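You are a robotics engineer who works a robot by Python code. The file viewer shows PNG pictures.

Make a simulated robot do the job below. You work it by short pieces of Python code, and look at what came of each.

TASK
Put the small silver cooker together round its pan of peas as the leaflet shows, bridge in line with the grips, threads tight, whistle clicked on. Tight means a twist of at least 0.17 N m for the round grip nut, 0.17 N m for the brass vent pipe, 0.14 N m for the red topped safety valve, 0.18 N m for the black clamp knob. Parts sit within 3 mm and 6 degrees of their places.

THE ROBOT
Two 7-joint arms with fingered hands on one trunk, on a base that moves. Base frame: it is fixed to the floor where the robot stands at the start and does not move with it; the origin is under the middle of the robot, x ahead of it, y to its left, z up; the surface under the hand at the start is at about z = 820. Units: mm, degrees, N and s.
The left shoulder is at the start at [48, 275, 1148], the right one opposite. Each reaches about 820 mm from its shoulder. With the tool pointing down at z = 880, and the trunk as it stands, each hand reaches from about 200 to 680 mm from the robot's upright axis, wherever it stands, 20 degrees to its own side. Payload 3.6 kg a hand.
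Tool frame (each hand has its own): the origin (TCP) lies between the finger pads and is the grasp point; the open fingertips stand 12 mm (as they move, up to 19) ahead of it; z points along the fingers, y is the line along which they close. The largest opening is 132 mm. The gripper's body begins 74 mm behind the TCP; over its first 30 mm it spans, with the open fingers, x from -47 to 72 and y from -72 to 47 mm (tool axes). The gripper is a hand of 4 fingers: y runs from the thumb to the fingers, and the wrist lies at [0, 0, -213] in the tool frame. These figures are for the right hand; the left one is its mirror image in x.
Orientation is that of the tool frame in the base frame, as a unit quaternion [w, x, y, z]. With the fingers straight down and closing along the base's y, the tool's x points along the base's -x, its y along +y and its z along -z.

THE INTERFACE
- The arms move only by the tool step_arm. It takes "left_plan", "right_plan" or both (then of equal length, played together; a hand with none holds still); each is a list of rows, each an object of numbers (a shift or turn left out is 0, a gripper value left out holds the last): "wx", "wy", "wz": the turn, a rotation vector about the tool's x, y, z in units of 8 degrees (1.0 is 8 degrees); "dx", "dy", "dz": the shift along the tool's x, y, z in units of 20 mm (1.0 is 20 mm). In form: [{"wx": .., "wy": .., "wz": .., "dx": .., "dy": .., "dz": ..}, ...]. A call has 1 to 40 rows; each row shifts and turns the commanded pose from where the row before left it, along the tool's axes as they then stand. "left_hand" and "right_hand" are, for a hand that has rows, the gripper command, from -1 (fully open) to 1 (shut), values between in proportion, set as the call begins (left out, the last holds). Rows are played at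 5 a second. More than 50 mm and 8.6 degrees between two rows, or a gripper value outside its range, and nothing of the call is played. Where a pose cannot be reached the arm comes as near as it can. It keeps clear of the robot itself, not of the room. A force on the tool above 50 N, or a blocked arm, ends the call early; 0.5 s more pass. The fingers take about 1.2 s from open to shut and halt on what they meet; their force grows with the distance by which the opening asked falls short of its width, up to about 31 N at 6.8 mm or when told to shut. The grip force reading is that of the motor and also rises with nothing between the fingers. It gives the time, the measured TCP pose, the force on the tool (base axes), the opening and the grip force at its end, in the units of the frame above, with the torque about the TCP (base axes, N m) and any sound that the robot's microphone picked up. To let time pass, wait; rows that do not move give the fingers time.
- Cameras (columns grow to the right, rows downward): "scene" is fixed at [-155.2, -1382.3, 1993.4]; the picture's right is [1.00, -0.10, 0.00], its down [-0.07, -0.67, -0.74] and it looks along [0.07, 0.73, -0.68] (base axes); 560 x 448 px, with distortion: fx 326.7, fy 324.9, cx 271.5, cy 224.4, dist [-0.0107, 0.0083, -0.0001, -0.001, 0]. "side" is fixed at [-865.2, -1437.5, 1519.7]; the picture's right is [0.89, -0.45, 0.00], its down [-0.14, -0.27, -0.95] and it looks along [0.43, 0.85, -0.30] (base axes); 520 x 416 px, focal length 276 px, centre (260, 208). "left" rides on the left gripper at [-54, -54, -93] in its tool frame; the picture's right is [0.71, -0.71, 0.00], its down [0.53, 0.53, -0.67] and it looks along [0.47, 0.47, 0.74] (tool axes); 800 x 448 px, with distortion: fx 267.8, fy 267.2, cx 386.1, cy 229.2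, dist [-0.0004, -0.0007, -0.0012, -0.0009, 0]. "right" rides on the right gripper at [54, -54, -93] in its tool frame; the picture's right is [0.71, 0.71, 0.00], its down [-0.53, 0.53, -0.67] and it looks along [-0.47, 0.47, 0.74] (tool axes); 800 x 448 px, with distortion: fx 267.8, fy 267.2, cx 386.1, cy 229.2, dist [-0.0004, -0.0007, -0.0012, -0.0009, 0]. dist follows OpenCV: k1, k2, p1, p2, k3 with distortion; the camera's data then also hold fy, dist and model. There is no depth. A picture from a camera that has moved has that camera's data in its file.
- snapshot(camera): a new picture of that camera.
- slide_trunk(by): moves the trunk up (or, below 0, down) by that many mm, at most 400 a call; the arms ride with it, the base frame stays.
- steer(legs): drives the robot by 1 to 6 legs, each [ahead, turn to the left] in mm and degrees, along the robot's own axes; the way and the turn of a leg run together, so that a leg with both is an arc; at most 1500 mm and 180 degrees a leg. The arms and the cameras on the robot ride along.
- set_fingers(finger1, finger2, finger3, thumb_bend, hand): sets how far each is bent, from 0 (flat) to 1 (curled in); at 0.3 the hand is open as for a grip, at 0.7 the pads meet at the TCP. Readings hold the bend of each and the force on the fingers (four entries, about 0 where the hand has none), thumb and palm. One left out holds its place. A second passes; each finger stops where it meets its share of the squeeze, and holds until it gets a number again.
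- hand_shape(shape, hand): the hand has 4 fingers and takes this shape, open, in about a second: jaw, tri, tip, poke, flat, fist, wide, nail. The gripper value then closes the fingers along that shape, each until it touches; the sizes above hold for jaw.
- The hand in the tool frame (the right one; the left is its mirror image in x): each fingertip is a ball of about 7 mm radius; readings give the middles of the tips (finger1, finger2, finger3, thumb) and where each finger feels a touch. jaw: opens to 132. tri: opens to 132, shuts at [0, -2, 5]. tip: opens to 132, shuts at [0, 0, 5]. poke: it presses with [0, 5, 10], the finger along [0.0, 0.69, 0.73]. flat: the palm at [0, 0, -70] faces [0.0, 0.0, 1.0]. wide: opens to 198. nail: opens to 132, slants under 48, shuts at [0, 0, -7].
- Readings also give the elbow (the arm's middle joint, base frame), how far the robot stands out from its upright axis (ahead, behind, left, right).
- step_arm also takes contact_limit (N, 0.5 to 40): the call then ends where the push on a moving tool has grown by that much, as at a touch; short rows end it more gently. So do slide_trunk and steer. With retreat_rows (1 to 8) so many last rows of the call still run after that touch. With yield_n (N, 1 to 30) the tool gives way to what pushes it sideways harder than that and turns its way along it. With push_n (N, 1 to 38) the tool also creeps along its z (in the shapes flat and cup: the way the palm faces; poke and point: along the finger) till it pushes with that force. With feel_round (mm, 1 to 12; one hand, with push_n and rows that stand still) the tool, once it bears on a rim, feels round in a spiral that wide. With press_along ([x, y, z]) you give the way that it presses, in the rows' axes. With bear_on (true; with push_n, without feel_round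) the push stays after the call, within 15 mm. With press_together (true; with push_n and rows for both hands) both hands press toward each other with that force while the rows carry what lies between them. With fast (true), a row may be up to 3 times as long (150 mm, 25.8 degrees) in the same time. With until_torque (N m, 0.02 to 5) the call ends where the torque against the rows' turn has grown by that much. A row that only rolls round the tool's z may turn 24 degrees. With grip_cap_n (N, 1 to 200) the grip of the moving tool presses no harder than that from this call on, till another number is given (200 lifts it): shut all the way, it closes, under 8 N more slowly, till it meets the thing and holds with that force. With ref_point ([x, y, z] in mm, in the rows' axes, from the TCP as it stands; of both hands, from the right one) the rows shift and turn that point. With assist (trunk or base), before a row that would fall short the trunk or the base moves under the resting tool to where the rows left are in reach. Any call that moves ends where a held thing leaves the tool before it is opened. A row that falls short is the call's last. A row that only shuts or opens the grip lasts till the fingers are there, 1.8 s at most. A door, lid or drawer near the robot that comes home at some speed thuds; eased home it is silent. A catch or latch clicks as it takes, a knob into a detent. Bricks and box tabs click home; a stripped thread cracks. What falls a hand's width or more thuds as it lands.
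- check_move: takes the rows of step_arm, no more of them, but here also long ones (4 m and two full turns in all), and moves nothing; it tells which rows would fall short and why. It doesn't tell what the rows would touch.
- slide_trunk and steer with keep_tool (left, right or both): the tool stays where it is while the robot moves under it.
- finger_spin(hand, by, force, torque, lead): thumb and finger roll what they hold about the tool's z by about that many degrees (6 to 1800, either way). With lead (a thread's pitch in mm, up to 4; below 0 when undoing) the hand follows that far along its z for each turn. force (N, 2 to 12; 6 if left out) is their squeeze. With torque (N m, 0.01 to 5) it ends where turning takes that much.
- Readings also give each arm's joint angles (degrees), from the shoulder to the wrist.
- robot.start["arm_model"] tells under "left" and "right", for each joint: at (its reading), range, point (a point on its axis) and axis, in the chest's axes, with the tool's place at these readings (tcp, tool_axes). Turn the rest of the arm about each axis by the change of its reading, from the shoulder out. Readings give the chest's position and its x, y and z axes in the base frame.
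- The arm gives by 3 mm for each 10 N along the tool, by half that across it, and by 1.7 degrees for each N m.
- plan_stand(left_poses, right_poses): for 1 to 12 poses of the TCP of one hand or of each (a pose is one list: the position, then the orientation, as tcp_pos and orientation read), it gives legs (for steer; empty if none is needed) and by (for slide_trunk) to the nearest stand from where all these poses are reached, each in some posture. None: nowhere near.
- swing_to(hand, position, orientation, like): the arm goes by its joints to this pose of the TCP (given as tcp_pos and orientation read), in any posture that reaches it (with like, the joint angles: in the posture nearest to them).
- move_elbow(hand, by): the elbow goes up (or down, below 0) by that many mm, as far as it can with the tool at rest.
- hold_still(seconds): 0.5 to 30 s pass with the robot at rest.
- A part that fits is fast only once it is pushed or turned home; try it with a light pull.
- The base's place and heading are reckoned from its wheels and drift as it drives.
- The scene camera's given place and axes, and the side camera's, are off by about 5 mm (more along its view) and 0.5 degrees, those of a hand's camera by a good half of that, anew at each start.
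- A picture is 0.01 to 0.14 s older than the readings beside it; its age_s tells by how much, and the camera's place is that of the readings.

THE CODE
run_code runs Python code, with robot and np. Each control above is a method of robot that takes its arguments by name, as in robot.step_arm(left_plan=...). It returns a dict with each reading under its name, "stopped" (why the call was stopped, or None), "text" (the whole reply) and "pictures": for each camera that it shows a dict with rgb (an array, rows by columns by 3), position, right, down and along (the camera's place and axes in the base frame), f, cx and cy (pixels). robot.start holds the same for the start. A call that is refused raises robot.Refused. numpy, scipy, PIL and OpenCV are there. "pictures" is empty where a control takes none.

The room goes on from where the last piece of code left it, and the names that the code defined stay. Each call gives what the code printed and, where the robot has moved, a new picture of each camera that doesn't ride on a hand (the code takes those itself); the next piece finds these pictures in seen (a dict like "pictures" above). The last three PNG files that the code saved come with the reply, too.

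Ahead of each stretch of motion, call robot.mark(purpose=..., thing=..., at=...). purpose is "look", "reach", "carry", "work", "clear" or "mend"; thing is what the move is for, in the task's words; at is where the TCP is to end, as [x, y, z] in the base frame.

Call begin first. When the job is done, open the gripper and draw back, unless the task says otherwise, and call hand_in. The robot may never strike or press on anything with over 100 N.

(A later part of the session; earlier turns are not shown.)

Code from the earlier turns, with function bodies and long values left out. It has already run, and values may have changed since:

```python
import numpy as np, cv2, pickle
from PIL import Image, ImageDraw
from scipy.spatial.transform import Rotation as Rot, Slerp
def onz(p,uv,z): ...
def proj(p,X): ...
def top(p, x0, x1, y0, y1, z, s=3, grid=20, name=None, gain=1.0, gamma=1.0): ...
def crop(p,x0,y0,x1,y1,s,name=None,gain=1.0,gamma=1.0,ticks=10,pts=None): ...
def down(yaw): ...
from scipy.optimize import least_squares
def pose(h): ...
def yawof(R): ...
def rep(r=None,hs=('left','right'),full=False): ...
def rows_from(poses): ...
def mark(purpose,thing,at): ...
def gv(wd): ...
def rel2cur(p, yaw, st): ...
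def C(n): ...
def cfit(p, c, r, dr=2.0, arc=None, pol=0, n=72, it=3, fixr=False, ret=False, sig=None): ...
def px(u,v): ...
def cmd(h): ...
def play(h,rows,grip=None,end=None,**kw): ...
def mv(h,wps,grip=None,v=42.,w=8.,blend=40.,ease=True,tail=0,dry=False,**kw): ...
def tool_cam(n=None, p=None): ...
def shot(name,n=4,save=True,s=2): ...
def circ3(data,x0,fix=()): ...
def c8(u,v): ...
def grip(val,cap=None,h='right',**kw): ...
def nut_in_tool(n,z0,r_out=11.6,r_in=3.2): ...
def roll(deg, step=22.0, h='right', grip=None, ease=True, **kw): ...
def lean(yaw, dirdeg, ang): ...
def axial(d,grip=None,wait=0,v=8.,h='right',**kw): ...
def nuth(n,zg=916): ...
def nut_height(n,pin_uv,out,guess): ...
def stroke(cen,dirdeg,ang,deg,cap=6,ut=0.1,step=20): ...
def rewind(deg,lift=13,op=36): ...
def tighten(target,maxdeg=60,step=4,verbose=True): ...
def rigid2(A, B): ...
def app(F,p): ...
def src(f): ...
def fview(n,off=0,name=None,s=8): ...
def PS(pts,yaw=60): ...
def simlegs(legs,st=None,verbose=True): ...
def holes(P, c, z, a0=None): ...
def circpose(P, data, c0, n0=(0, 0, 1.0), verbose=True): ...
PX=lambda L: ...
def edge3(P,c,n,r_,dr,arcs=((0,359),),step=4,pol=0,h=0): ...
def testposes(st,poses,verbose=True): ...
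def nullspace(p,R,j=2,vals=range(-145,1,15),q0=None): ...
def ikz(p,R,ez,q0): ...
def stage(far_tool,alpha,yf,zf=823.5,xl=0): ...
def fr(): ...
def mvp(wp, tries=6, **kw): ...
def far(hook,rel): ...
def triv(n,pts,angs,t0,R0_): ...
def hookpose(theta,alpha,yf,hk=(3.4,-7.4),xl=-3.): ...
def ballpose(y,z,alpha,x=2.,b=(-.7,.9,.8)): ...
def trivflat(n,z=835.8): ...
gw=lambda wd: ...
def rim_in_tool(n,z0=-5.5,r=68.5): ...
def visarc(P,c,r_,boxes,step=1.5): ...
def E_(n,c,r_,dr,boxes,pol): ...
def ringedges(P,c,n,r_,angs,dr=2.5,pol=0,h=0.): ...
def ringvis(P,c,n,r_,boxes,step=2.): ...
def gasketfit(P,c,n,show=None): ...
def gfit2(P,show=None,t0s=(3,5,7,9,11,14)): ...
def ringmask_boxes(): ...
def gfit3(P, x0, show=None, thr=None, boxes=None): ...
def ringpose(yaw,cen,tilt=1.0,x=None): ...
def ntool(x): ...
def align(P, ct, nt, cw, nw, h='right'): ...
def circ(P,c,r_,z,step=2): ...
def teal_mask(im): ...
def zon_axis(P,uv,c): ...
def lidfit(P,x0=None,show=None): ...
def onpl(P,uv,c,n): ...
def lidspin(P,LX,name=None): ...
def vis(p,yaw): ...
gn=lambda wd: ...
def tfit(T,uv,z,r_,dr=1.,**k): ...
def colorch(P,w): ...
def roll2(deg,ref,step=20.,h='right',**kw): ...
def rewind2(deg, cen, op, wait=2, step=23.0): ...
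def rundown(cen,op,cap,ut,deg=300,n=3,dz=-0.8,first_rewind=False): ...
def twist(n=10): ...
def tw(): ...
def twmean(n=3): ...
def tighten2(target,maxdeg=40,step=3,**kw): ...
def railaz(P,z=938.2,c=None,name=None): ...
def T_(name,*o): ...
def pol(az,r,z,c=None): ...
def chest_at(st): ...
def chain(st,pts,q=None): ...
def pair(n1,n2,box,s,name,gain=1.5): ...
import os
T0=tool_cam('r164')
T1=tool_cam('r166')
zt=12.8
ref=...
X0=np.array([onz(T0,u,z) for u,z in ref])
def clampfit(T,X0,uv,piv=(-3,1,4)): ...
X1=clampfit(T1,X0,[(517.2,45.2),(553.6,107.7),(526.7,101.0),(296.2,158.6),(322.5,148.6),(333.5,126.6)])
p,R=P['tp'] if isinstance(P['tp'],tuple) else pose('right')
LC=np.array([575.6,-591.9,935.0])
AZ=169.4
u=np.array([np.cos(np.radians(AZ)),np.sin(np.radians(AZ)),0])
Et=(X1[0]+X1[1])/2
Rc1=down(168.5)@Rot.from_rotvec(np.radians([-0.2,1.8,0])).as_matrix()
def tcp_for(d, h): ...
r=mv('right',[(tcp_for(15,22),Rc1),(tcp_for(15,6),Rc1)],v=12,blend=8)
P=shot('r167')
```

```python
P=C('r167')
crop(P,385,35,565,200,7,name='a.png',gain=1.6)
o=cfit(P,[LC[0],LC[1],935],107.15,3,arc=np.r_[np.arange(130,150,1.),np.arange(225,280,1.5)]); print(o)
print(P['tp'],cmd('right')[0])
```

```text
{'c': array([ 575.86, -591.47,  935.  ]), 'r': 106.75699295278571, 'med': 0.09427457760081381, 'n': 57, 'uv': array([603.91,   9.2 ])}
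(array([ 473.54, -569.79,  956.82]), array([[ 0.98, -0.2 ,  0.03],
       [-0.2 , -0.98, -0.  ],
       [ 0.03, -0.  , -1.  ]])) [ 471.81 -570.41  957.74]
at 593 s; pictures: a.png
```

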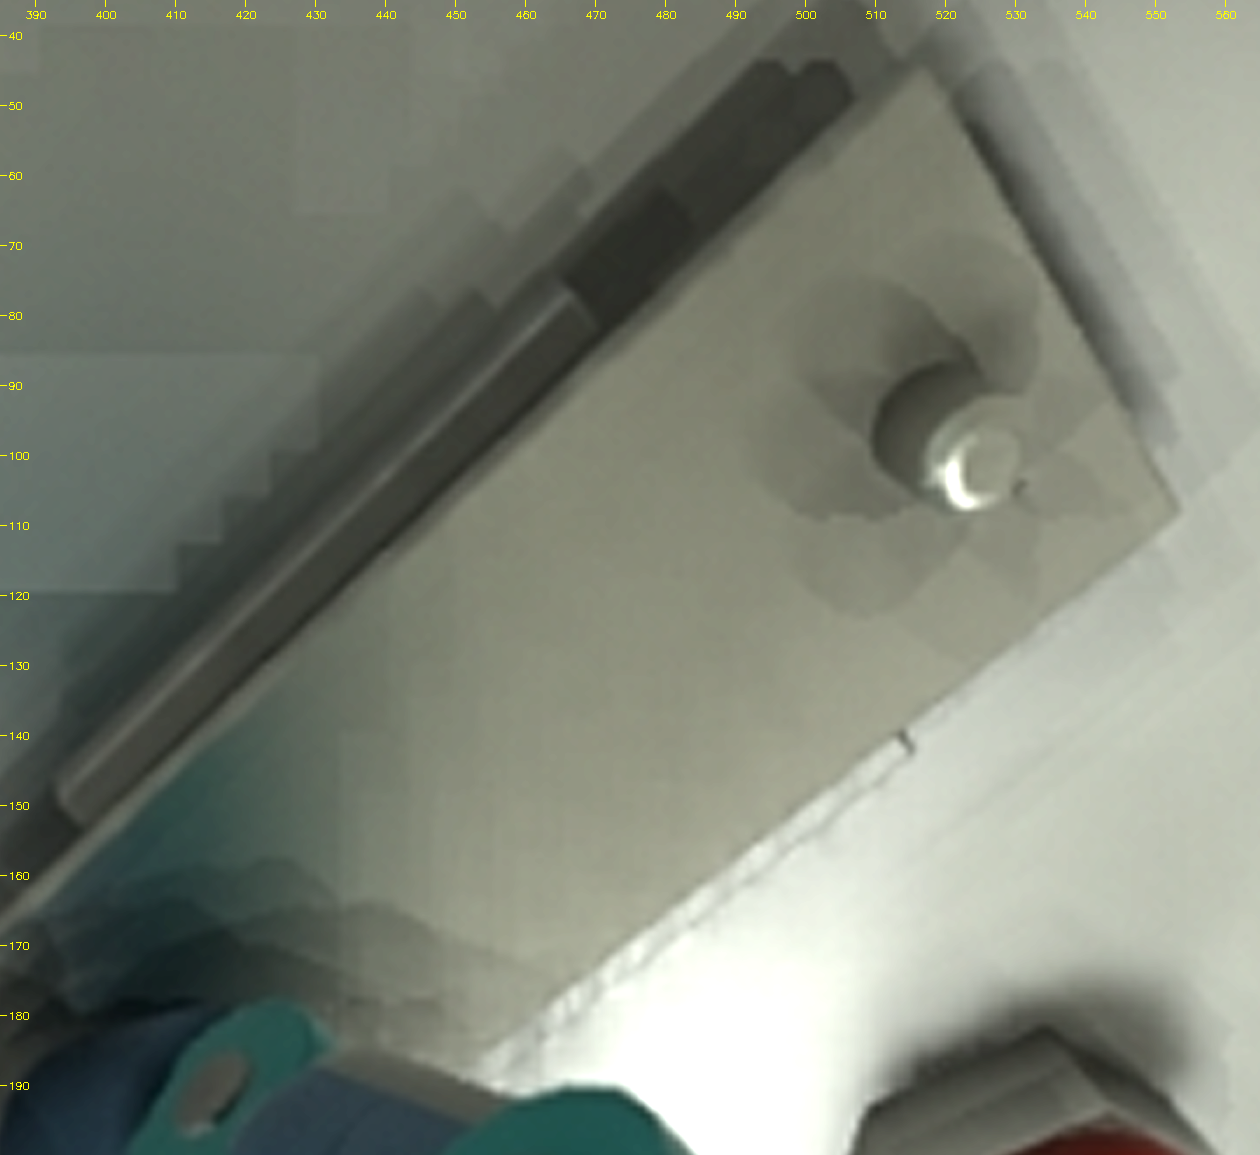

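```python
T1=tool_cam('r167'); X1=clampfit(T1,X0,[(517.0,45.0),(553.6,107.7),(526.6,100.6),(296.2,158.6),(322.5,148.6),None])
p,R=P['tp']; W=p+X1@R.T; print(W)
n=np.array([-u[1],u[0],0]); cc=np.array([575.86,-591.47,0])
f=lambda x:(round(float((x-cc)@u),1),round(float((x-cc)@n),2),round(float(x[2]),1))
for zr in (938.,938.6):
    print('rails',[f(onz(P,q_,zr)) for q_ in [(465.7,76.5),(469.8,81.5),(393.5,149),(397,153),(515.5,142.5),(470,181.5)]])
print('clamp',[f(x) for x in W])
za=W[0][2]
print('edges',[f(onz(P,q_,za)) for q_ in [(517,45),(470,85.5),(400,154),(390,164.5),(553.6,107.7),(513.5,139),(463,179)]])
```

```text
shift [ 0.31 -0.11 -0.33] turn [-0.5  -2.93  0.07] res 0.45
[[ 551.56 -571.45  942.37]
 [ 546.04 -600.35  942.59]
 [ 541.26 -584.6   950.66]
 [ 471.48 -523.59  944.12]
 [ 482.02 -531.34  943.9 ]
 [ 482.44 -532.39  920.38]]
rails [(45.2, -18.45, 938.0), (45.1, -15.89, 938.0), (84.6, -17.93, 938.0), (84.9, -15.43, 938.0), (45.0, 19.42, 938.0), (70.6, 21.36, 938.0)]
rails [(45.2, -18.66, 938.6), (45.1, -16.1, 938.6), (84.5, -18.14, 938.6), (84.7, -15.65, 938.6), (45.0, 19.02, 938.6), (70.5, 20.95, 938.6)]
clamp [(27.6, -15.21, 942.4), (27.7, 14.21, 942.6), (35.3, -0.39, 950.7), (115.1, -47.52, 944.1), (103.3, -41.85, 943.9), (102.7, -40.89, 920.4)]
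edges [(27.6, -15.13, 942.4), (46.1, -16.29, 942.4), (83.0, -15.75, 942.4), (89.6, -15.41, 942.4), (27.7, 14.4, 942.4), (45.1, 14.44, 942.4), (71.3, 14.8, 942.4)]
at 593 s; pictures: none, as the robot has not moved
```

```python
p,R=cmd('right')
t=p+n*0.7
r=mv('right',[(t+[0,0,-1.5],R),(t+[0,0,-7.5],R)],v=2.5,blend=1,contact_limit=3.5,tail=1); rep(r,'right')
P=shot('r168')
```

```text
-> off target by [-0.18 -0.6   0.96] [ 0.28  0.14 -0.09]
stopped: None t 594.2
right p [ 471.5 -571.7  951.2] yaw 168.4 z [0.028, -0.005, -1.0] F [1.4, -0.1, 0.3] T [0.03, 0.03, 0.0] w 20.6 g 15.9 jaw ff [10.2, 16.0, 9.4, 0.0, 15.6, 0.0] q [62.9, 134.2, -89.7, 108.1, -66.5, 63.9, -81.8]
   right_touch : [[2.7, 0.2, 4.0], [-0.1, 13.0, 4.1], [-8.8, -0.4, 3.5], [0.1, -10.7, 3.9]]
   right joints allow a turn about the tool's z of : [290.0, -90.0]
at 594 s; pictures: scene, side, r168.png
```

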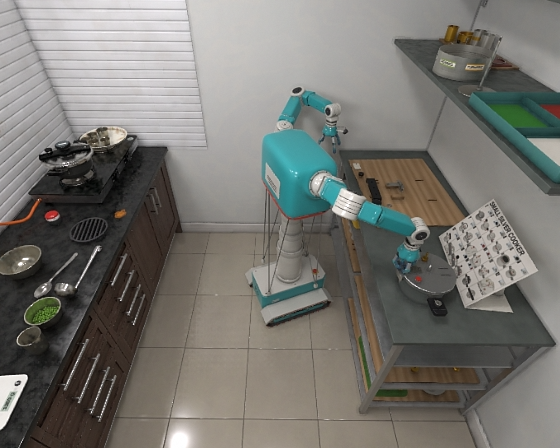

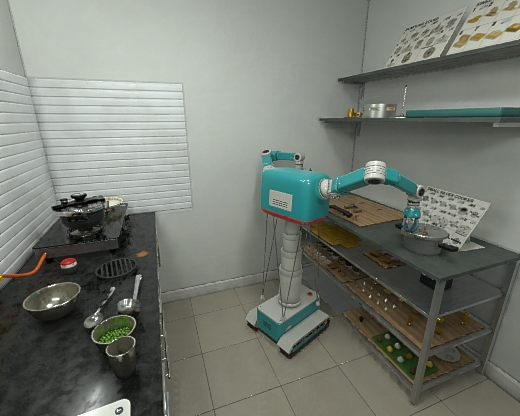

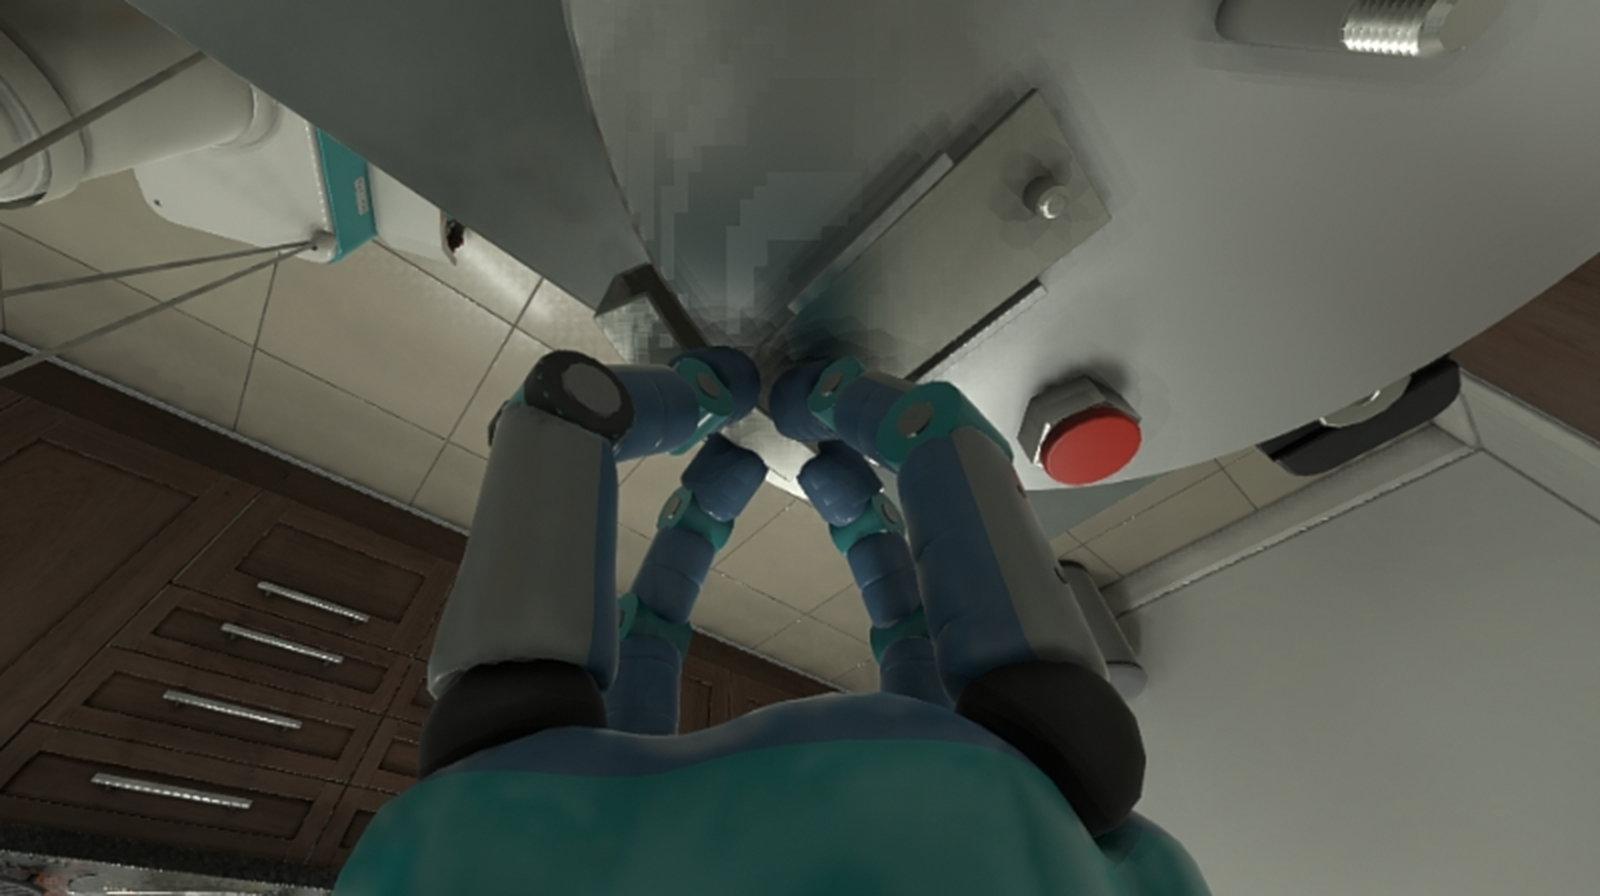

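```python
pair('r167','r168',(495,35,570,125),10,'b.png'); pair('r167','r168',(285,115,365,190),10,'a.png'); os.remove('t1.png')
P=C('r168'); print(P['tp'],cmd('right')[0])
o=cfit(P,[LC[0],LC[1],935],107.15,3,arc=np.r_[np.arange(130,148,1.),np.arange(228,280,1.5)]); print(o)
```

```text
(array([ 472.07, -570.91,  950.25]), array([[ 0.98, -0.2 ,  0.03],
       [-0.2 , -0.98, -0.  ],
       [ 0.03, -0.  , -1.  ]])) [ 471.68 -571.1   950.24]
{'c': array([ 575.93, -592.34,  935.  ]), 'r': 107.59856286920716, 'med': 0.0747371062043598, 'n': 52, 'uv': array([620.92,   3.82])}
at 594 s; pictures: b.png, a.png
```

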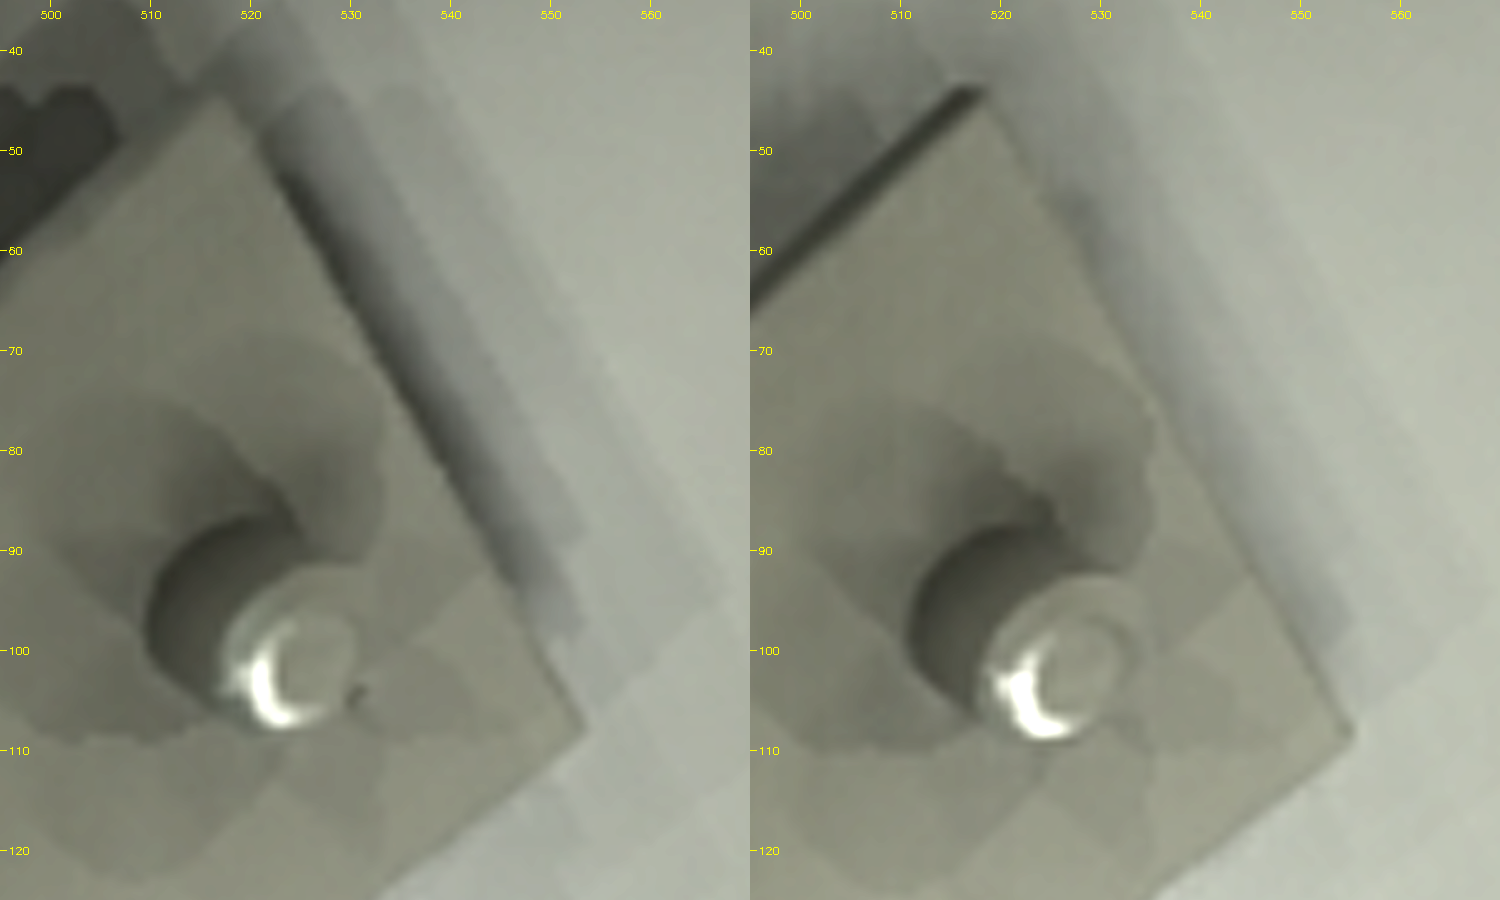

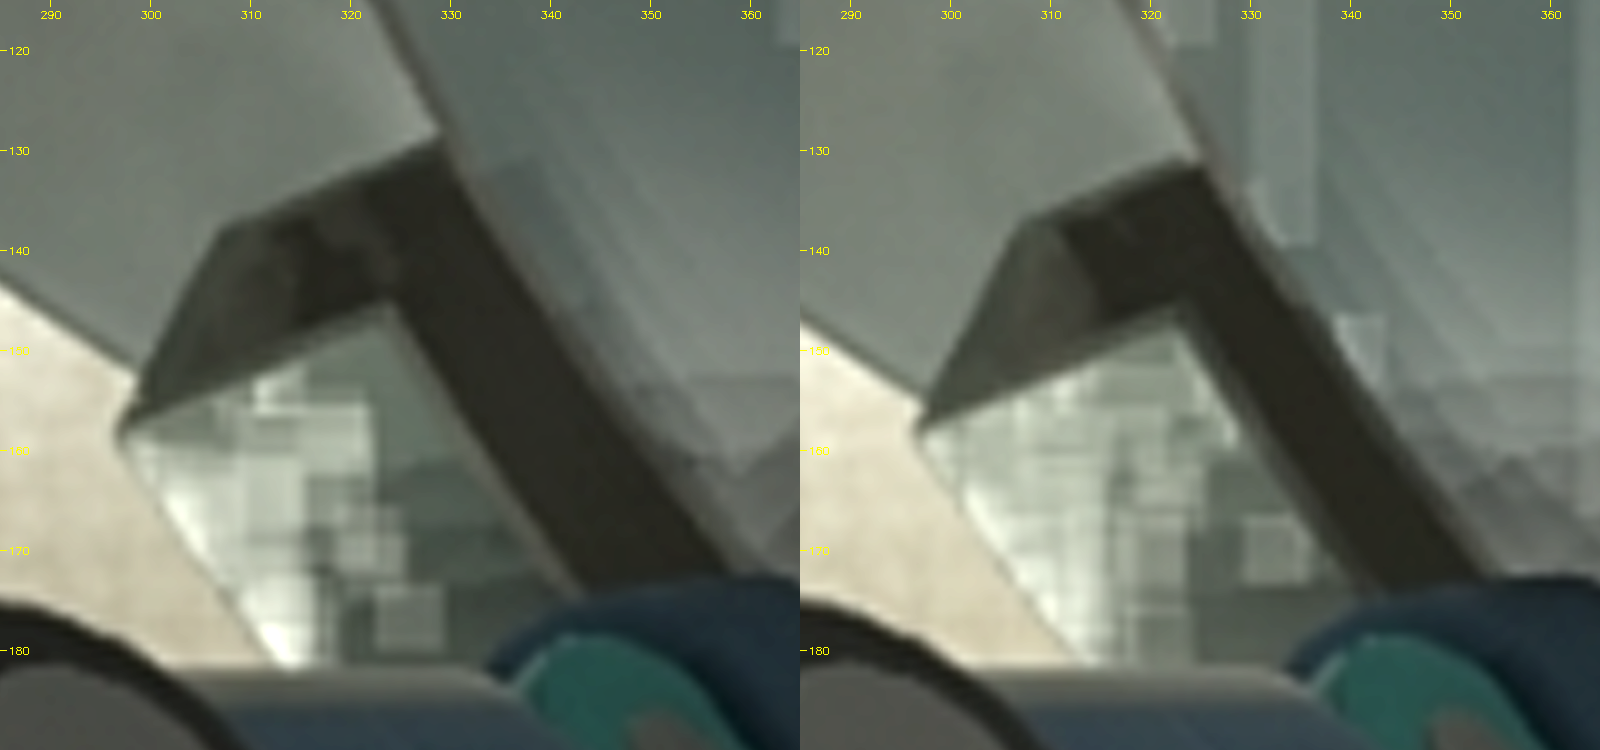

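```python
p,R=cmd('right')
mark('work','clamp',p-u*15)
r=mv('right',[(p-u*2+[0,0,.7],R),(p-u*17+[0,0,.7],R)],v=3,blend=1,contact_limit=3.5,tail=1); rep(r,'right'); print('went',(p-pose('right')[0])@u)
P=shot('r169')
```

```text
-> off target by [-0.59 -1.07 -0.04] [0.29 0.25 0.14]
stopped: None t 596.3
right p [ 487.8 -575.3  950.9] yaw 168.6 z [0.026, -0.005, -1.0] F [-2.5, 0.4, -0.7] T [0.02, -0.02, 0.02] w 19.7 g 16.2 jaw ff [9.8, 15.9, 9.9, 0.1, 15.9, 0.1] q [62.8, 131.3, -88.6, 104.6, -66.1, 65.2, -81.9]
   right_touch : [[2.7, -0.3, 3.6], [0.2, 12.6, 3.5], [-8.8, -0.1, 2.9], [0.6, -11.5, 3.9]]
   right joints allow a turn about the tool's z of : [290.0, -90.0]
went 16.61741254700827
at 596 s; pictures: scene, side, r169.png
```

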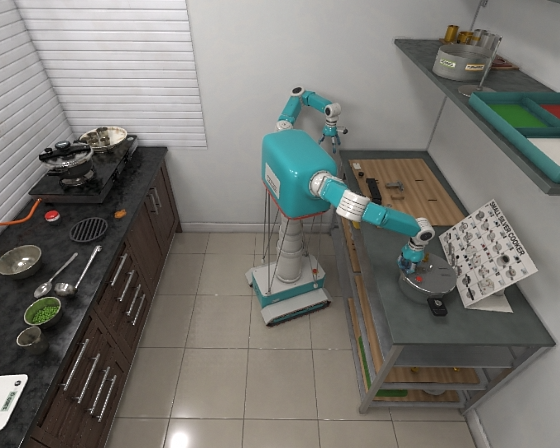

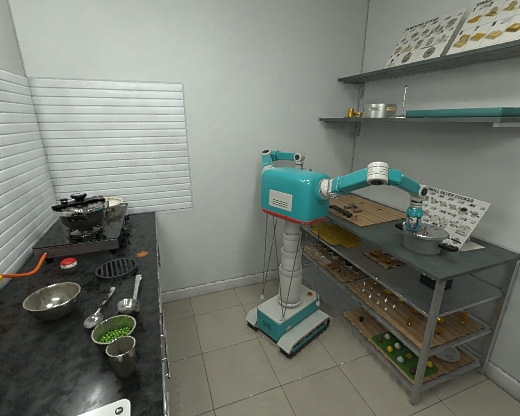

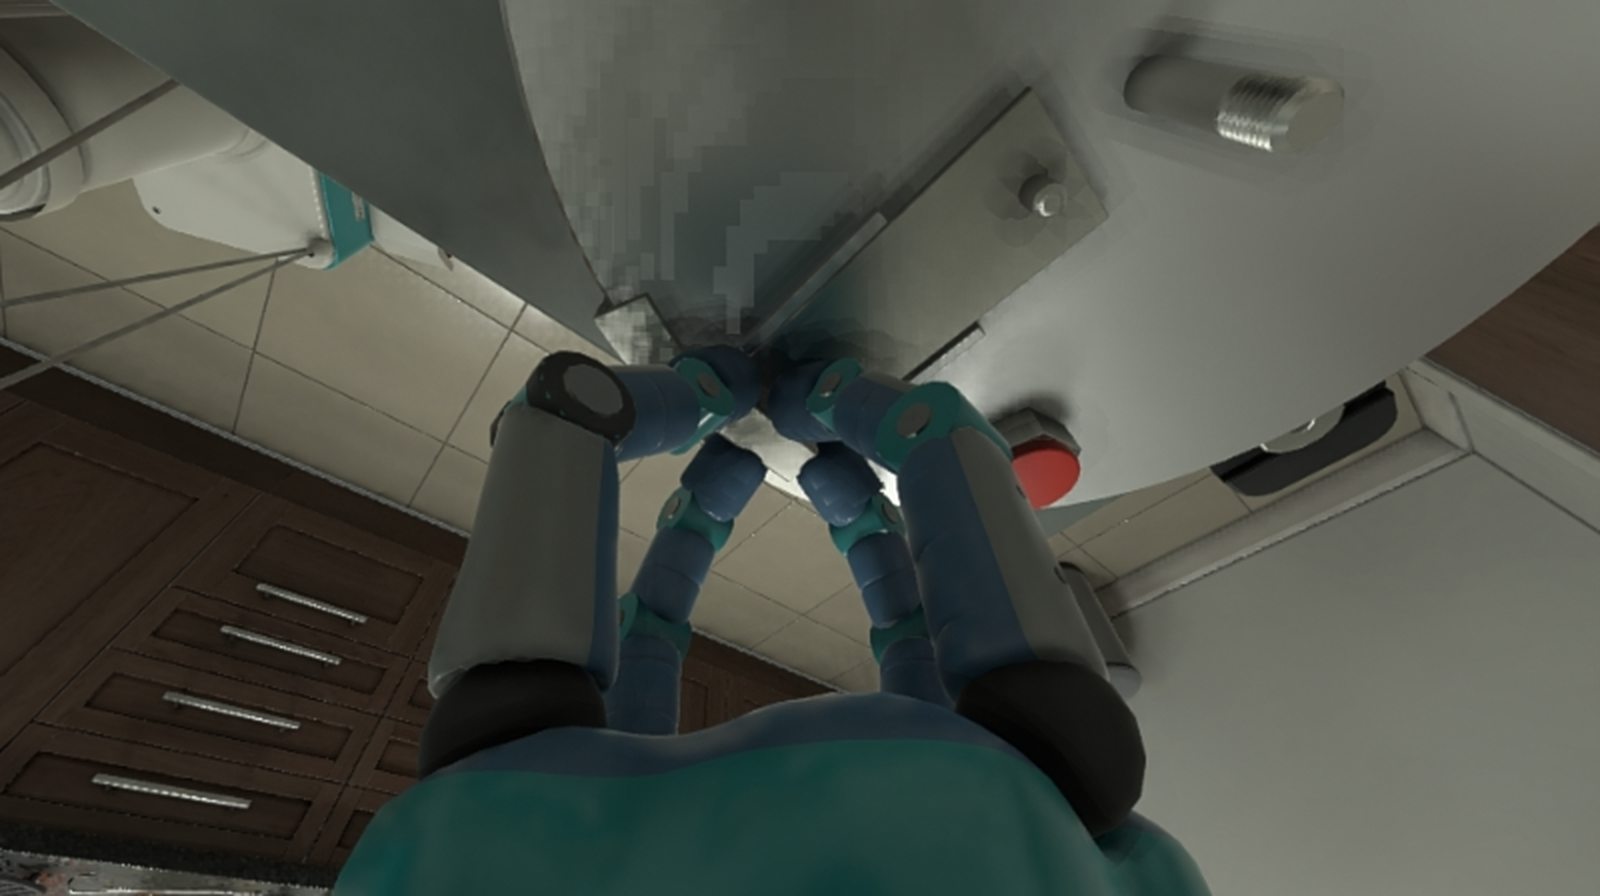

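```python
P=C('r169'); print(P['tp'],cmd('right')[0])
o=cfit(P,[LC[0],LC[1],935],107.15,3,arc=np.r_[np.arange(120,142,1.),np.arange(228,280,1.5)]); print(o)
crop(P,495,15,690,125,7,name='a.png',gain=1.4)
pin=cfit(P,onz(P,(521.0,97.3),938),3.0,1.0,arc=(60,200)); print(pin)
st_=cfit(P,[576,-592,935],4,1.5,arc=(60,220)); print(st_)
```

```text
(array([ 488.12, -575.26,  950.44]), array([[ 0.98, -0.2 ,  0.03],
       [-0.2 , -0.98, -0.  ],
       [ 0.03, -0.  , -1.  ]])) [ 488.39 -574.23  950.94]
{'c': array([ 577.86, -592.85,  935.  ]), 'r': 107.11866459293294, 'med': 0.06798025365259264, 'n': 56, 'uv': array([573.9 ,  40.83])}
{'c': array([ 554.89, -589.71,  938.  ]), 'r': 2.4020012524674255, 'med': 0.17994865863522458, 'n': 72, 'uv': array([517.17,  98.06])}
{'c': array([ 578.57, -594.61,  935.  ]), 'r': 5.7960191071237865, 'med': 0.19496339579020372, 'n': 72, 'uv': array([578.73,  42.15])}
at 596 s; pictures: a.png
```

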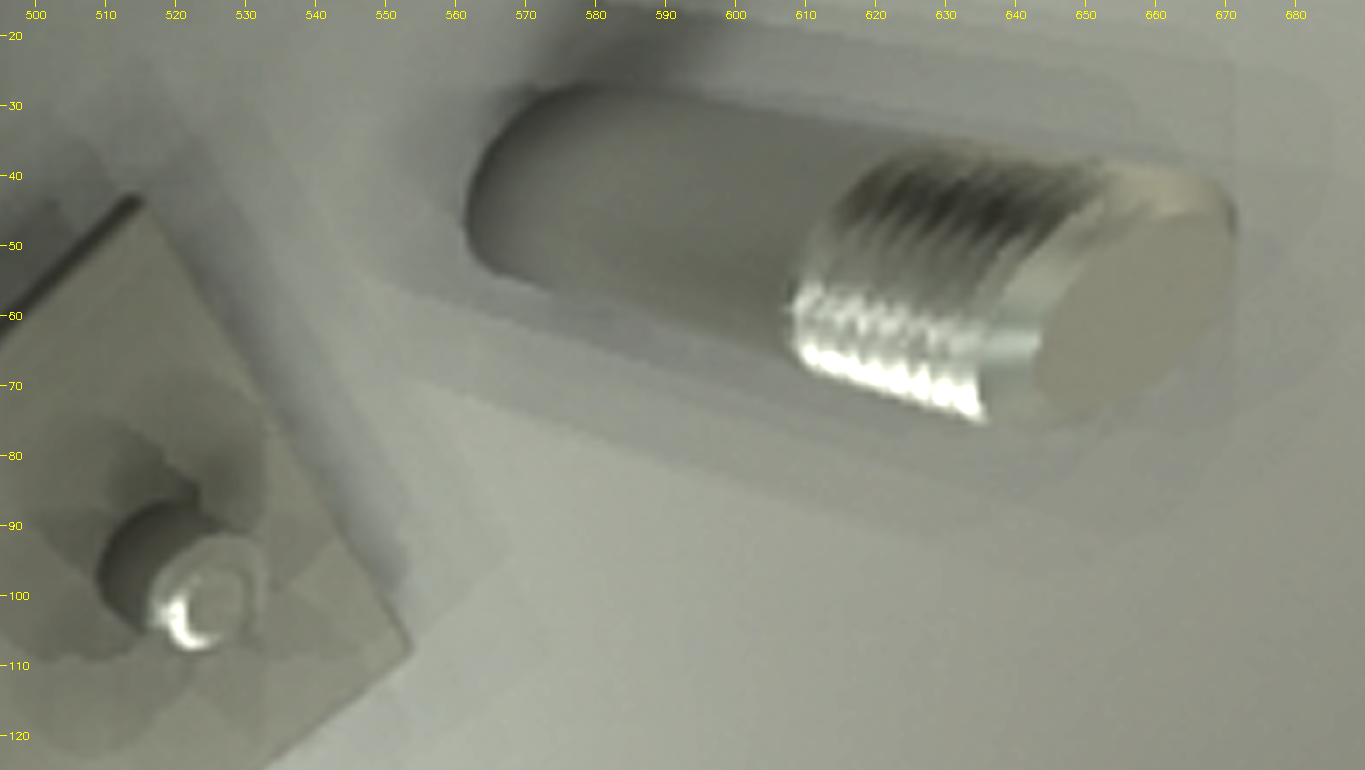

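```python
print('stud base',cfit(P,[577.8,-592.9,935],4.05,1.0,arc=(70,200),fixr=True,pol=1))
print('stud top',[onz(P,(657,60),z) for z in (970.3,971.3)])
print('pin base',cfit(P,onz(P,(517.5,96.5),938),2.9,0.8,arc=(50,200),pol=1), 'pin top',onz(P,(526,100.7),946))
print('end',onz(P,(515.5,44.3),938),onz(P,(553.7,107.7),938))
ims=[]
for nme in ('r166','r167','r168','r169'):
    top(C(nme),520,590,-775,-705,912.3,s=6,grid=10,name='t1.png',gain=1.8); ims.append(Image.open('t1.png').copy())
im=Image.new('RGB',(sum(i.width for i in ims),ims[0].height)); x=0
for i in ims: im.paste(i,(x,0)); x+=i.width
im.save('a.png'); os.remove('t1.png')
```

```text
stud base {'c': array([ 577.87, -592.84,  935.  ]), 'r': 4.05, 'med': 0.035615866284467224, 'n': 72, 'uv': array([573.91,  40.79])}
stud top [array([ 578.37, -594.13,  970.3 ]), array([ 578.01, -593.3 ,  971.3 ])]
pin base {'c': array([ 555.54, -588.81,  938.  ]), 'r': 2.9794783673969727, 'med': 0.046462061508622865, 'n': 72, 'uv': array([517.02,  95.1 ])} pin top [ 555.73 -588.7   946.  ]
end [ 565.65 -575.46  938.  ] [ 560.42 -604.52  938.  ]
at 596 s; pictures: a.png
```

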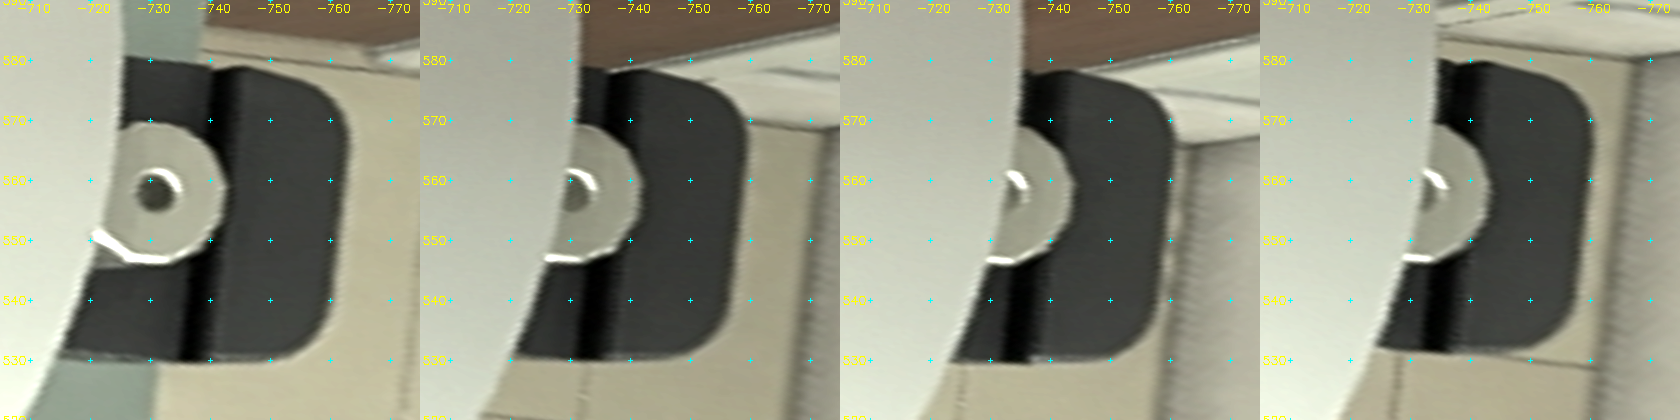

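```python
p,R=cmd('right')
mark('clear','clamp',p+[0,0,45])
t=p+u*0.5+[0,0,1.0]
rows=rows_from([(p,R),(p+u*.5+[0,0,.5],R),(p+u*.5+[0,0,.8],R),(t,R),(t+[0,0,1.5],R),(t+[0,0,10],R),(t+[0,0,27],R),(t+[0,0,42],R)])
r=play('right',rows,gv(30),(t+[0,0,42],R)); rep(r,'right')
P=shot('r170')
```

```text
stopped: None t 598.8
right p [ 487.3 -575.8  993.2] yaw 168.5 z [0.028, -0.005, -1.0] F [0.7, 0.4, 0.3] T [-0.01, 0.01, -0.01] w 30.2 g 0.0 jaw ff [0.0, 0.0, 0.0, 0.0, 0.1, 0.1] q [63.4, 133.8, -82.5, 103.3, -64.3, 72.5, -82.6]
   right joints allow a turn about the tool's z of : [280.0, -90.0]
at 599 s; pictures: scene, side, r170.png
```

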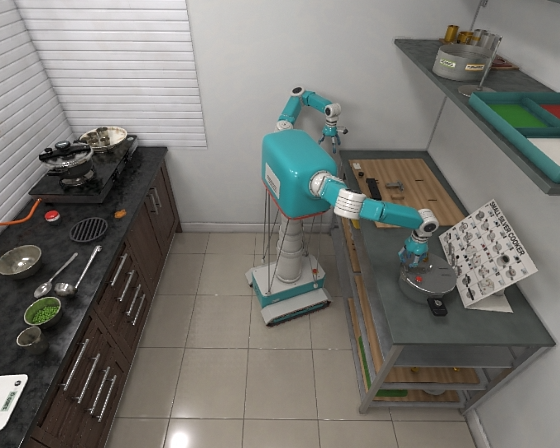

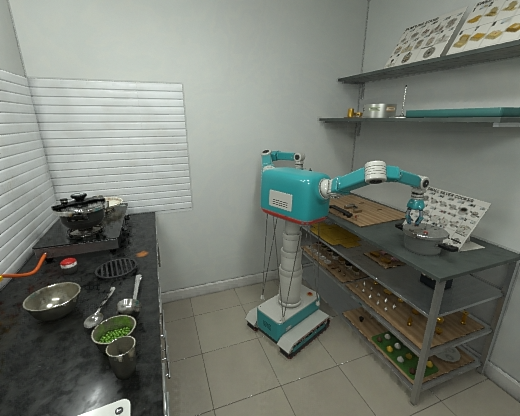

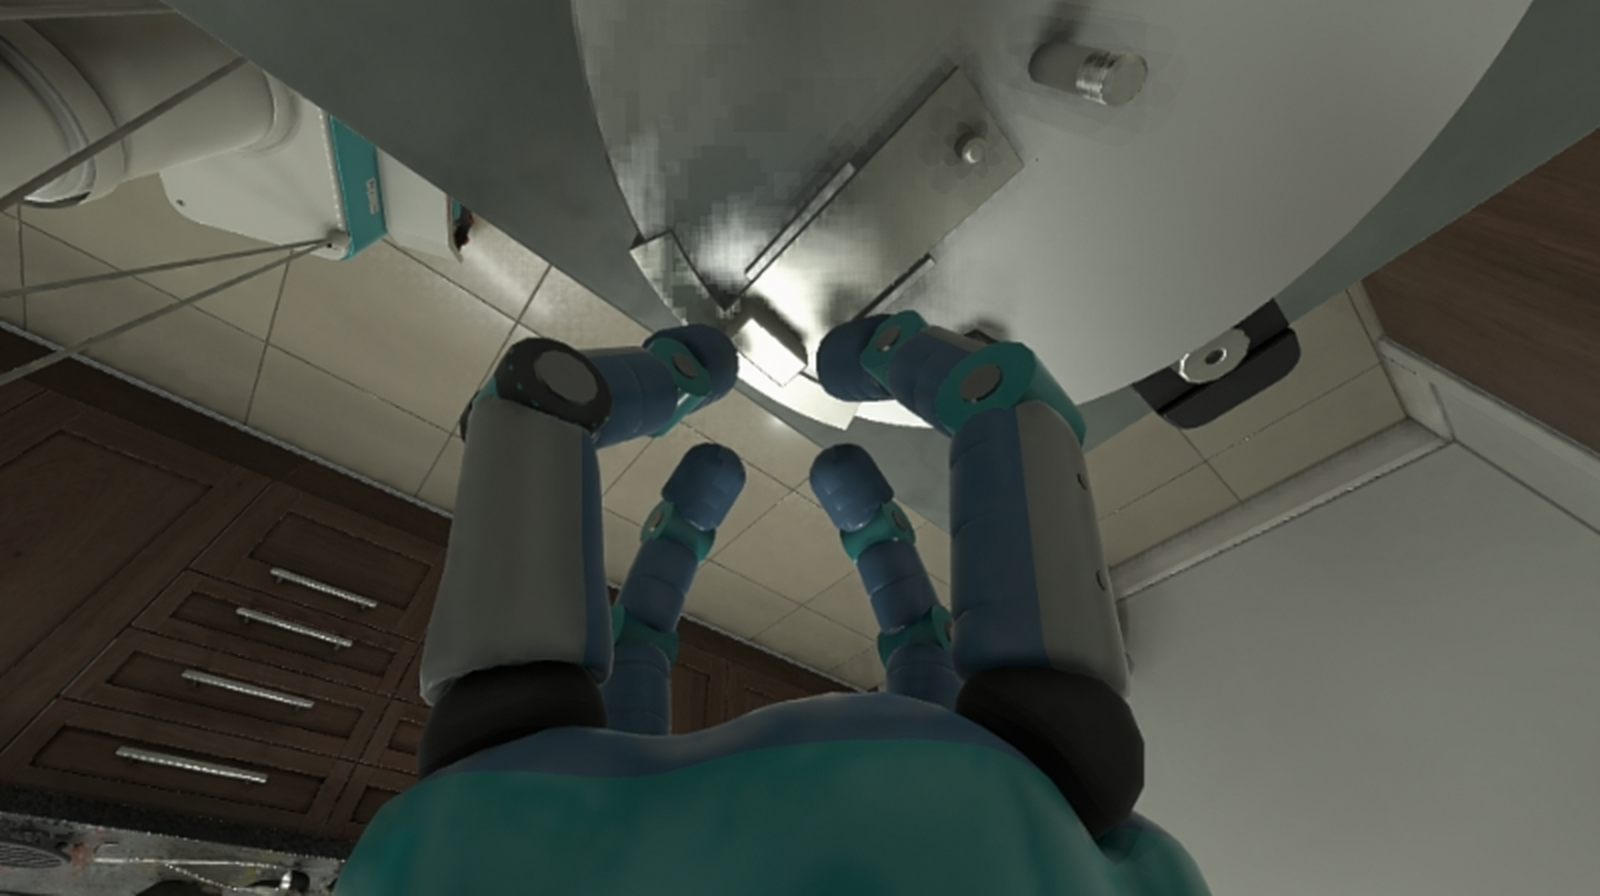

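```python
P=C('r170'); print(P['tp'])
o=cfit(P,[577.5,-592.7,935],107.15,3,arc=np.r_[np.arange(110,142,1.5),np.arange(235,310,1.5)]); print(o)
c0=o['c']
print('stud base',cfit(P,c0,4.05,1.0,arc=(70,200),fixr=True,pol=1)['c'])
pb=cfit(P,[555.5,-588.8,938],2.98,1.0,arc=(50,200),pol=1,fixr=True)['c']; print('pin',pb,np.linalg.norm((pb-c0)[:2]),np.degrees(np.arctan2(*(pb-c0)[[1,0]])))
nut=cfit(P,onz(P,px(1214,356),912.3),3.4,1.2); print(nut, np.degrees(np.arctan2(*(nut['c']-c0)[[1,0]]))%360)
top(P,470,600,-650,-530,938,s=7,grid=10,name='a.png',gain=1.2)
P=C('r165'); crop(P,690,220,790,305,10,name='b.png',gain=1.3)
```

```text
(array([ 487.51, -574.71,  993.19]), array([[ 0.98, -0.2 ,  0.03],
       [-0.2 , -0.98, -0.  ],
       [ 0.03, -0.  , -1.  ]]))
{'c': array([ 576.64, -592.37,  935.  ]), 'r': 107.00779946266799, 'med': 0.06529495762950432, 'n': 64, 'uv': array([522.33,  31.01])}
stud base [ 576.79 -592.44  935.  ]
pin [ 554.42 -588.31  938.  ] 22.58670391341511 169.65525045278662
{'c': array([ 557.25, -730.5 ,  912.3 ]), 'r': 3.0540662266669805, 'med': 0.08097270009182789, 'n': 72, 'uv': array([606.61, 178.05])} 262.01214934598147
at 599 s; pictures: a.png, b.png
```

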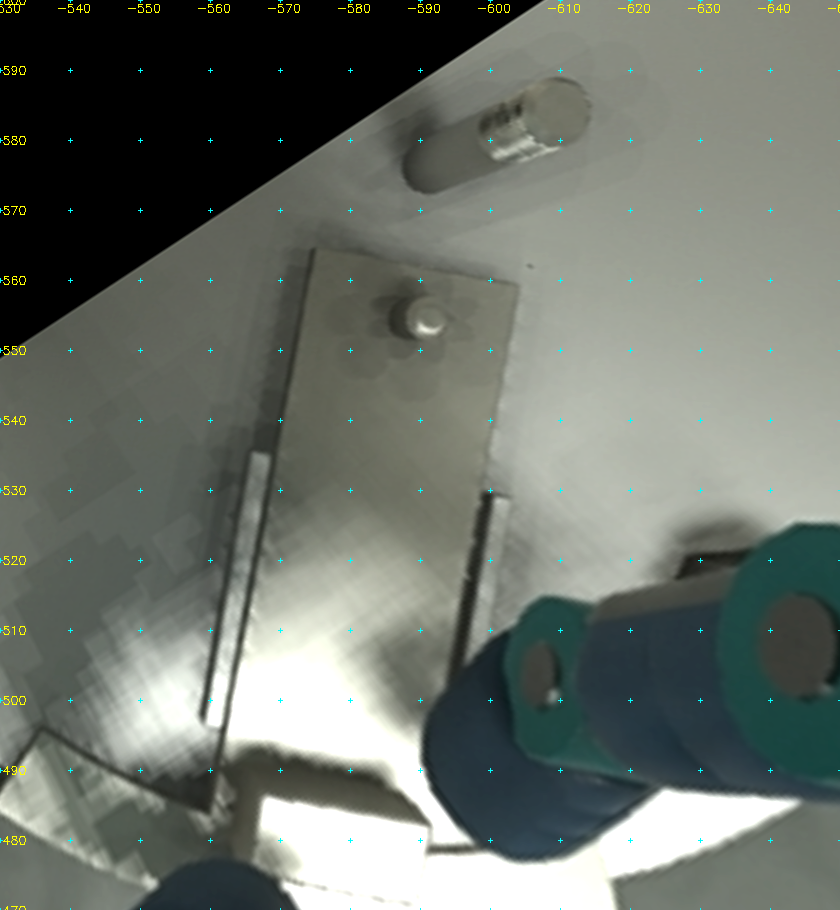

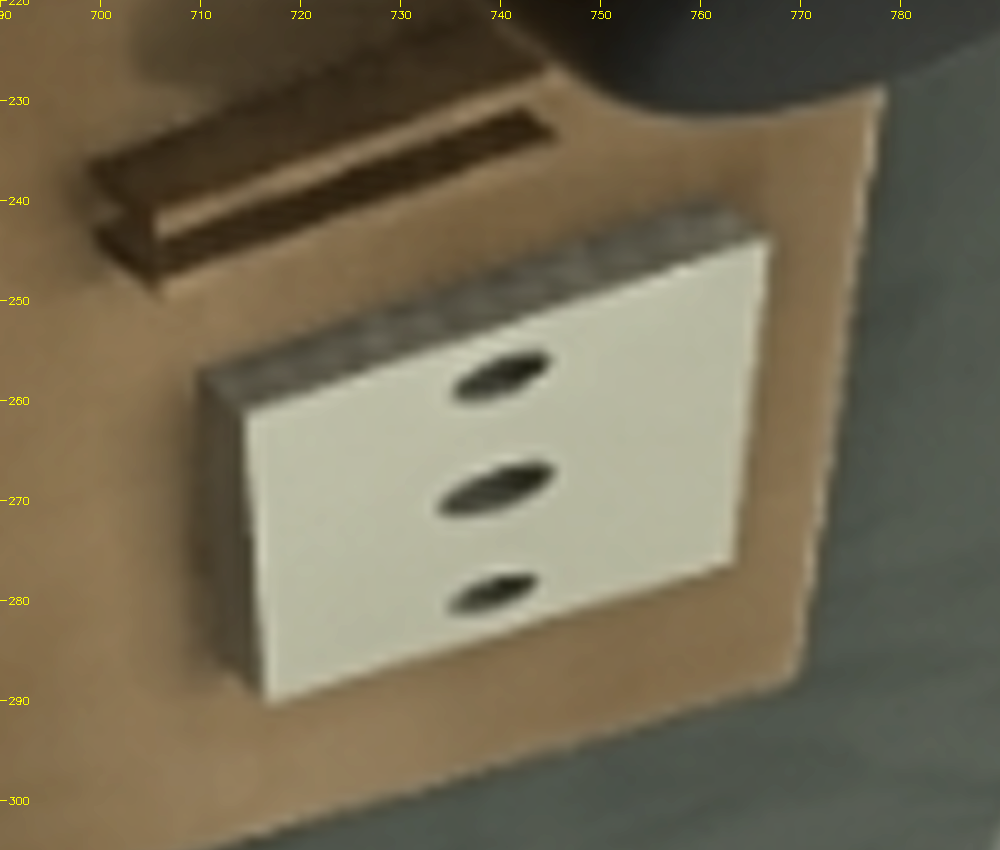

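```python
P=C('r165')
b=onz(P,(709.8,257),830.3); zt_=zon_axis(P,(714.5,261.5),b); print(b,zt_)
for z in (837.3,838.3,839.3):
    H=[onz(P,q_,z) for q_ in [(740.1,257.6),(739.6,268.9),(739.2,279.3)]]; K=[onz(P,q_,z) for q_ in [(714.5,261.5),(767,244),(763.2,276),(717,290.3)]]
    print(z,np.round(H,1).tolist(),[round(np.linalg.norm(H[i]-H[i+1]),1) for i in (0,1)],np.round(K,1).tolist(),[round(np.linalg.norm(K[i]-K[(i+1)%4]),1) for i in range(4)])
for h in H: print(cfit(P,[h[0],h[1],839.3],4,2)['r'])
# second clamp
for nme,pts in (('r164',[(1244,428),(1277,489)]),('r160',[(1170,343),(1195,398)]),('r162',[(1240,428),(1273,488)])):
    P=C(nme); a,b=[onz(P,px(*q_),853) for q_ in pts]; print(nme,a,b,(a+b)/2,np.linalg.norm(a-b))
P=C('r164'); e1=[onz(P,px(*q_),853) for q_ in [(1244,428),(1046,524)]]; e2=[onz(P,px(*q_),853) for q_ in [(1277,489),(1072,578)]]
print([np.degrees(np.arctan2(*(e[1]-e[0])[[1,0]])) for e in (e1,e2)])
P=C('r162'); a,b=[onz(P,px(*q_),853) for q_ in [(1054,84),(1126,213)]]; print('clamp 1 then',(a+b)/2, P['tp'][0])
st,_=simlegs([[0,17]])
chain(st,[([620,-300,1015],70),([720,50,930],0),([772,118.6,895],-4),([772,118.6,866],-4),([620,-300,1015],-8),(pol(350,108.5,990),-10),(pol(350,108.5,950.5),-10)])
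st,_=simlegs([[0,22]])
chain(st,[([620,-300,1015],70),([720,50,930],0),([772,118.6,895],-4),([772,118.6,866],-4),([620,-300,1015],-8),(pol(350,108.5,990),-10),(pol(350,108.5,950.5),-10)])
```

```text
[608.42 328.12 830.3 ] (np.float64(836.2), np.float64(0.43))
837.3 [[589.8, 337.4, 837.3], [591.7, 361.2, 837.3], [593.5, 385.2, 837.3]] [np.float64(24.0), np.float64(24.1)] [[609.2, 326.2, 837.3], [569.4, 329.9, 837.3], [574.2, 396.6, 837.3], [613.8, 394.4, 837.3]] [np.float64(40.0), np.float64(66.9), np.float64(39.7), np.float64(68.4)]
838.3 [[590.4, 335.2, 838.3], [592.3, 358.9, 838.3], [594.1, 382.8, 838.3]] [np.float64(23.8), np.float64(23.9)] [[609.7, 324.0, 838.3], [570.1, 327.7, 838.3], [574.9, 394.1, 838.3], [614.2, 391.9, 838.3]] [np.float64(39.8), np.float64(66.6), np.float64(39.5), np.float64(68.0)]
839.3 [[591.0, 333.0, 839.3], [592.9, 356.6, 839.3], [594.7, 380.3, 839.3]] [np.float64(23.7), np.float64(23.8)] [[610.2, 321.9, 839.3], [570.8, 325.6, 839.3], [575.5, 391.6, 839.3], [614.7, 389.4, 839.3]] [np.float64(39.6), np.float64(66.2), np.float64(39.2), np.float64(67.6)]
3.6215011202770735
4.449843678135077
3.5567376663899672
r164 [693.27 105.19 853.  ] [695.35 136.79 853.  ] [694.31 120.99 853.  ] 31.66244400110468
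r160 [690.84 108.07 853.  ] [694.3  135.33 853.  ] [692.57 121.7  853.  ] 27.479046757009723
r162 [692.41 104.74 853.  ] [694.47 135.93 853.  ] [693.44 120.33 853.  ] 31.256425417620346
[np.float64(-4.897825869078343), np.float64(-4.099472097472546)]
clamp 1 then [686.01  15.88 853.  ] [764.34   9.25 866.47]
ends [123.3  -0.1  31.5] uv [123.  12.] max u 437 shoulder [ 308. -209.]
    [ 620 -300 1015] 70 [ 13. 147. -37. 121. -41.  55.  45.] 0.0 0.0
    [720  50 930] 0 [-66. 147.  61.  97. -65.  52. 161.] 56.1 13.9
    [772. 119. 895.] -4 [-66. 147.  57.  97. -67.  38. 164.] 120.2 23.9
    [772. 119. 866.] -4 [-66. 147.  54.  99. -68.  34. 165.] 132.5 24.3
    [ 620 -300 1015] -8 [-66.  96.  75. 118. -74.  92. 149.] 0.0 0.0
    [ 682. -611.  990.] -10 [-64.  94.  56.  56. -76.  91.  85.] 0.0 0.0
    [ 682. -611.  950.] -10 [-61.  94.  46.  58. -73.  84.  86.] 0.0 0.0
ends [126.6  -1.9  36.5] uv [126.  11.] max u 442 shoulder [ 329. -194.]
    [ 620 -300 1015] 70 [ 31. 147. -54. 126. -49.  59.  49.] 0.0 0.0
    [720  50 930] 0 [-66. 147.  58.  95. -63.  56. 162.] 31.8 8.3
    [772. 119. 895.] -4 [-66. 147.  54.  94. -64.  42. 164.] 90.8 19.4
    [772. 119. 866.] -4 [-66. 147.  51.  97. -65.  37. 165.] 102.8 20.1
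    [ 620 -300 1015] -8 [-66.  86.  77. 122. -76.  97. 149.] 0.0 0.0
    [ 682. -611.  990.] -10 [-66.  84.  64.  59. -84.  95.  85.] 0.0 0.0
    [ 682. -611.  950.] -10 [-62.  82.  57.  61. -84.  90.  86.] 0.0 0.0
at 599 s; pictures: none, as the robot has not moved
```

```python
st,_=simlegs([[0,17]])
pp,yy=rel2cur([771,114,897],-4.4,st); print(pp,yy)
mark('reach','clamp',[773,115,866])
wps=[([520,-480,1018],down(135)),([630,-270,1005],down(55)),(pp,down(yy))]
mv('right',wps,blend=80,dry=True)
```

```text
ends [123.3  -0.1  31.5] uv [123.  12.] max u 437 shoulder [ 308. -209.]
[766.09 -72.08 897.  ] -21.400000000000027
26 rows every row is in reach
right fingertips at the last pose, as now bent (base frame): [[745.0, -65.0, 892.0], [774.0, -52.0, 892.0], [785.0, -80.0, 892.0], [758.0, -92.0, 892.0]]
at 599 s; pictures: scene, side
```

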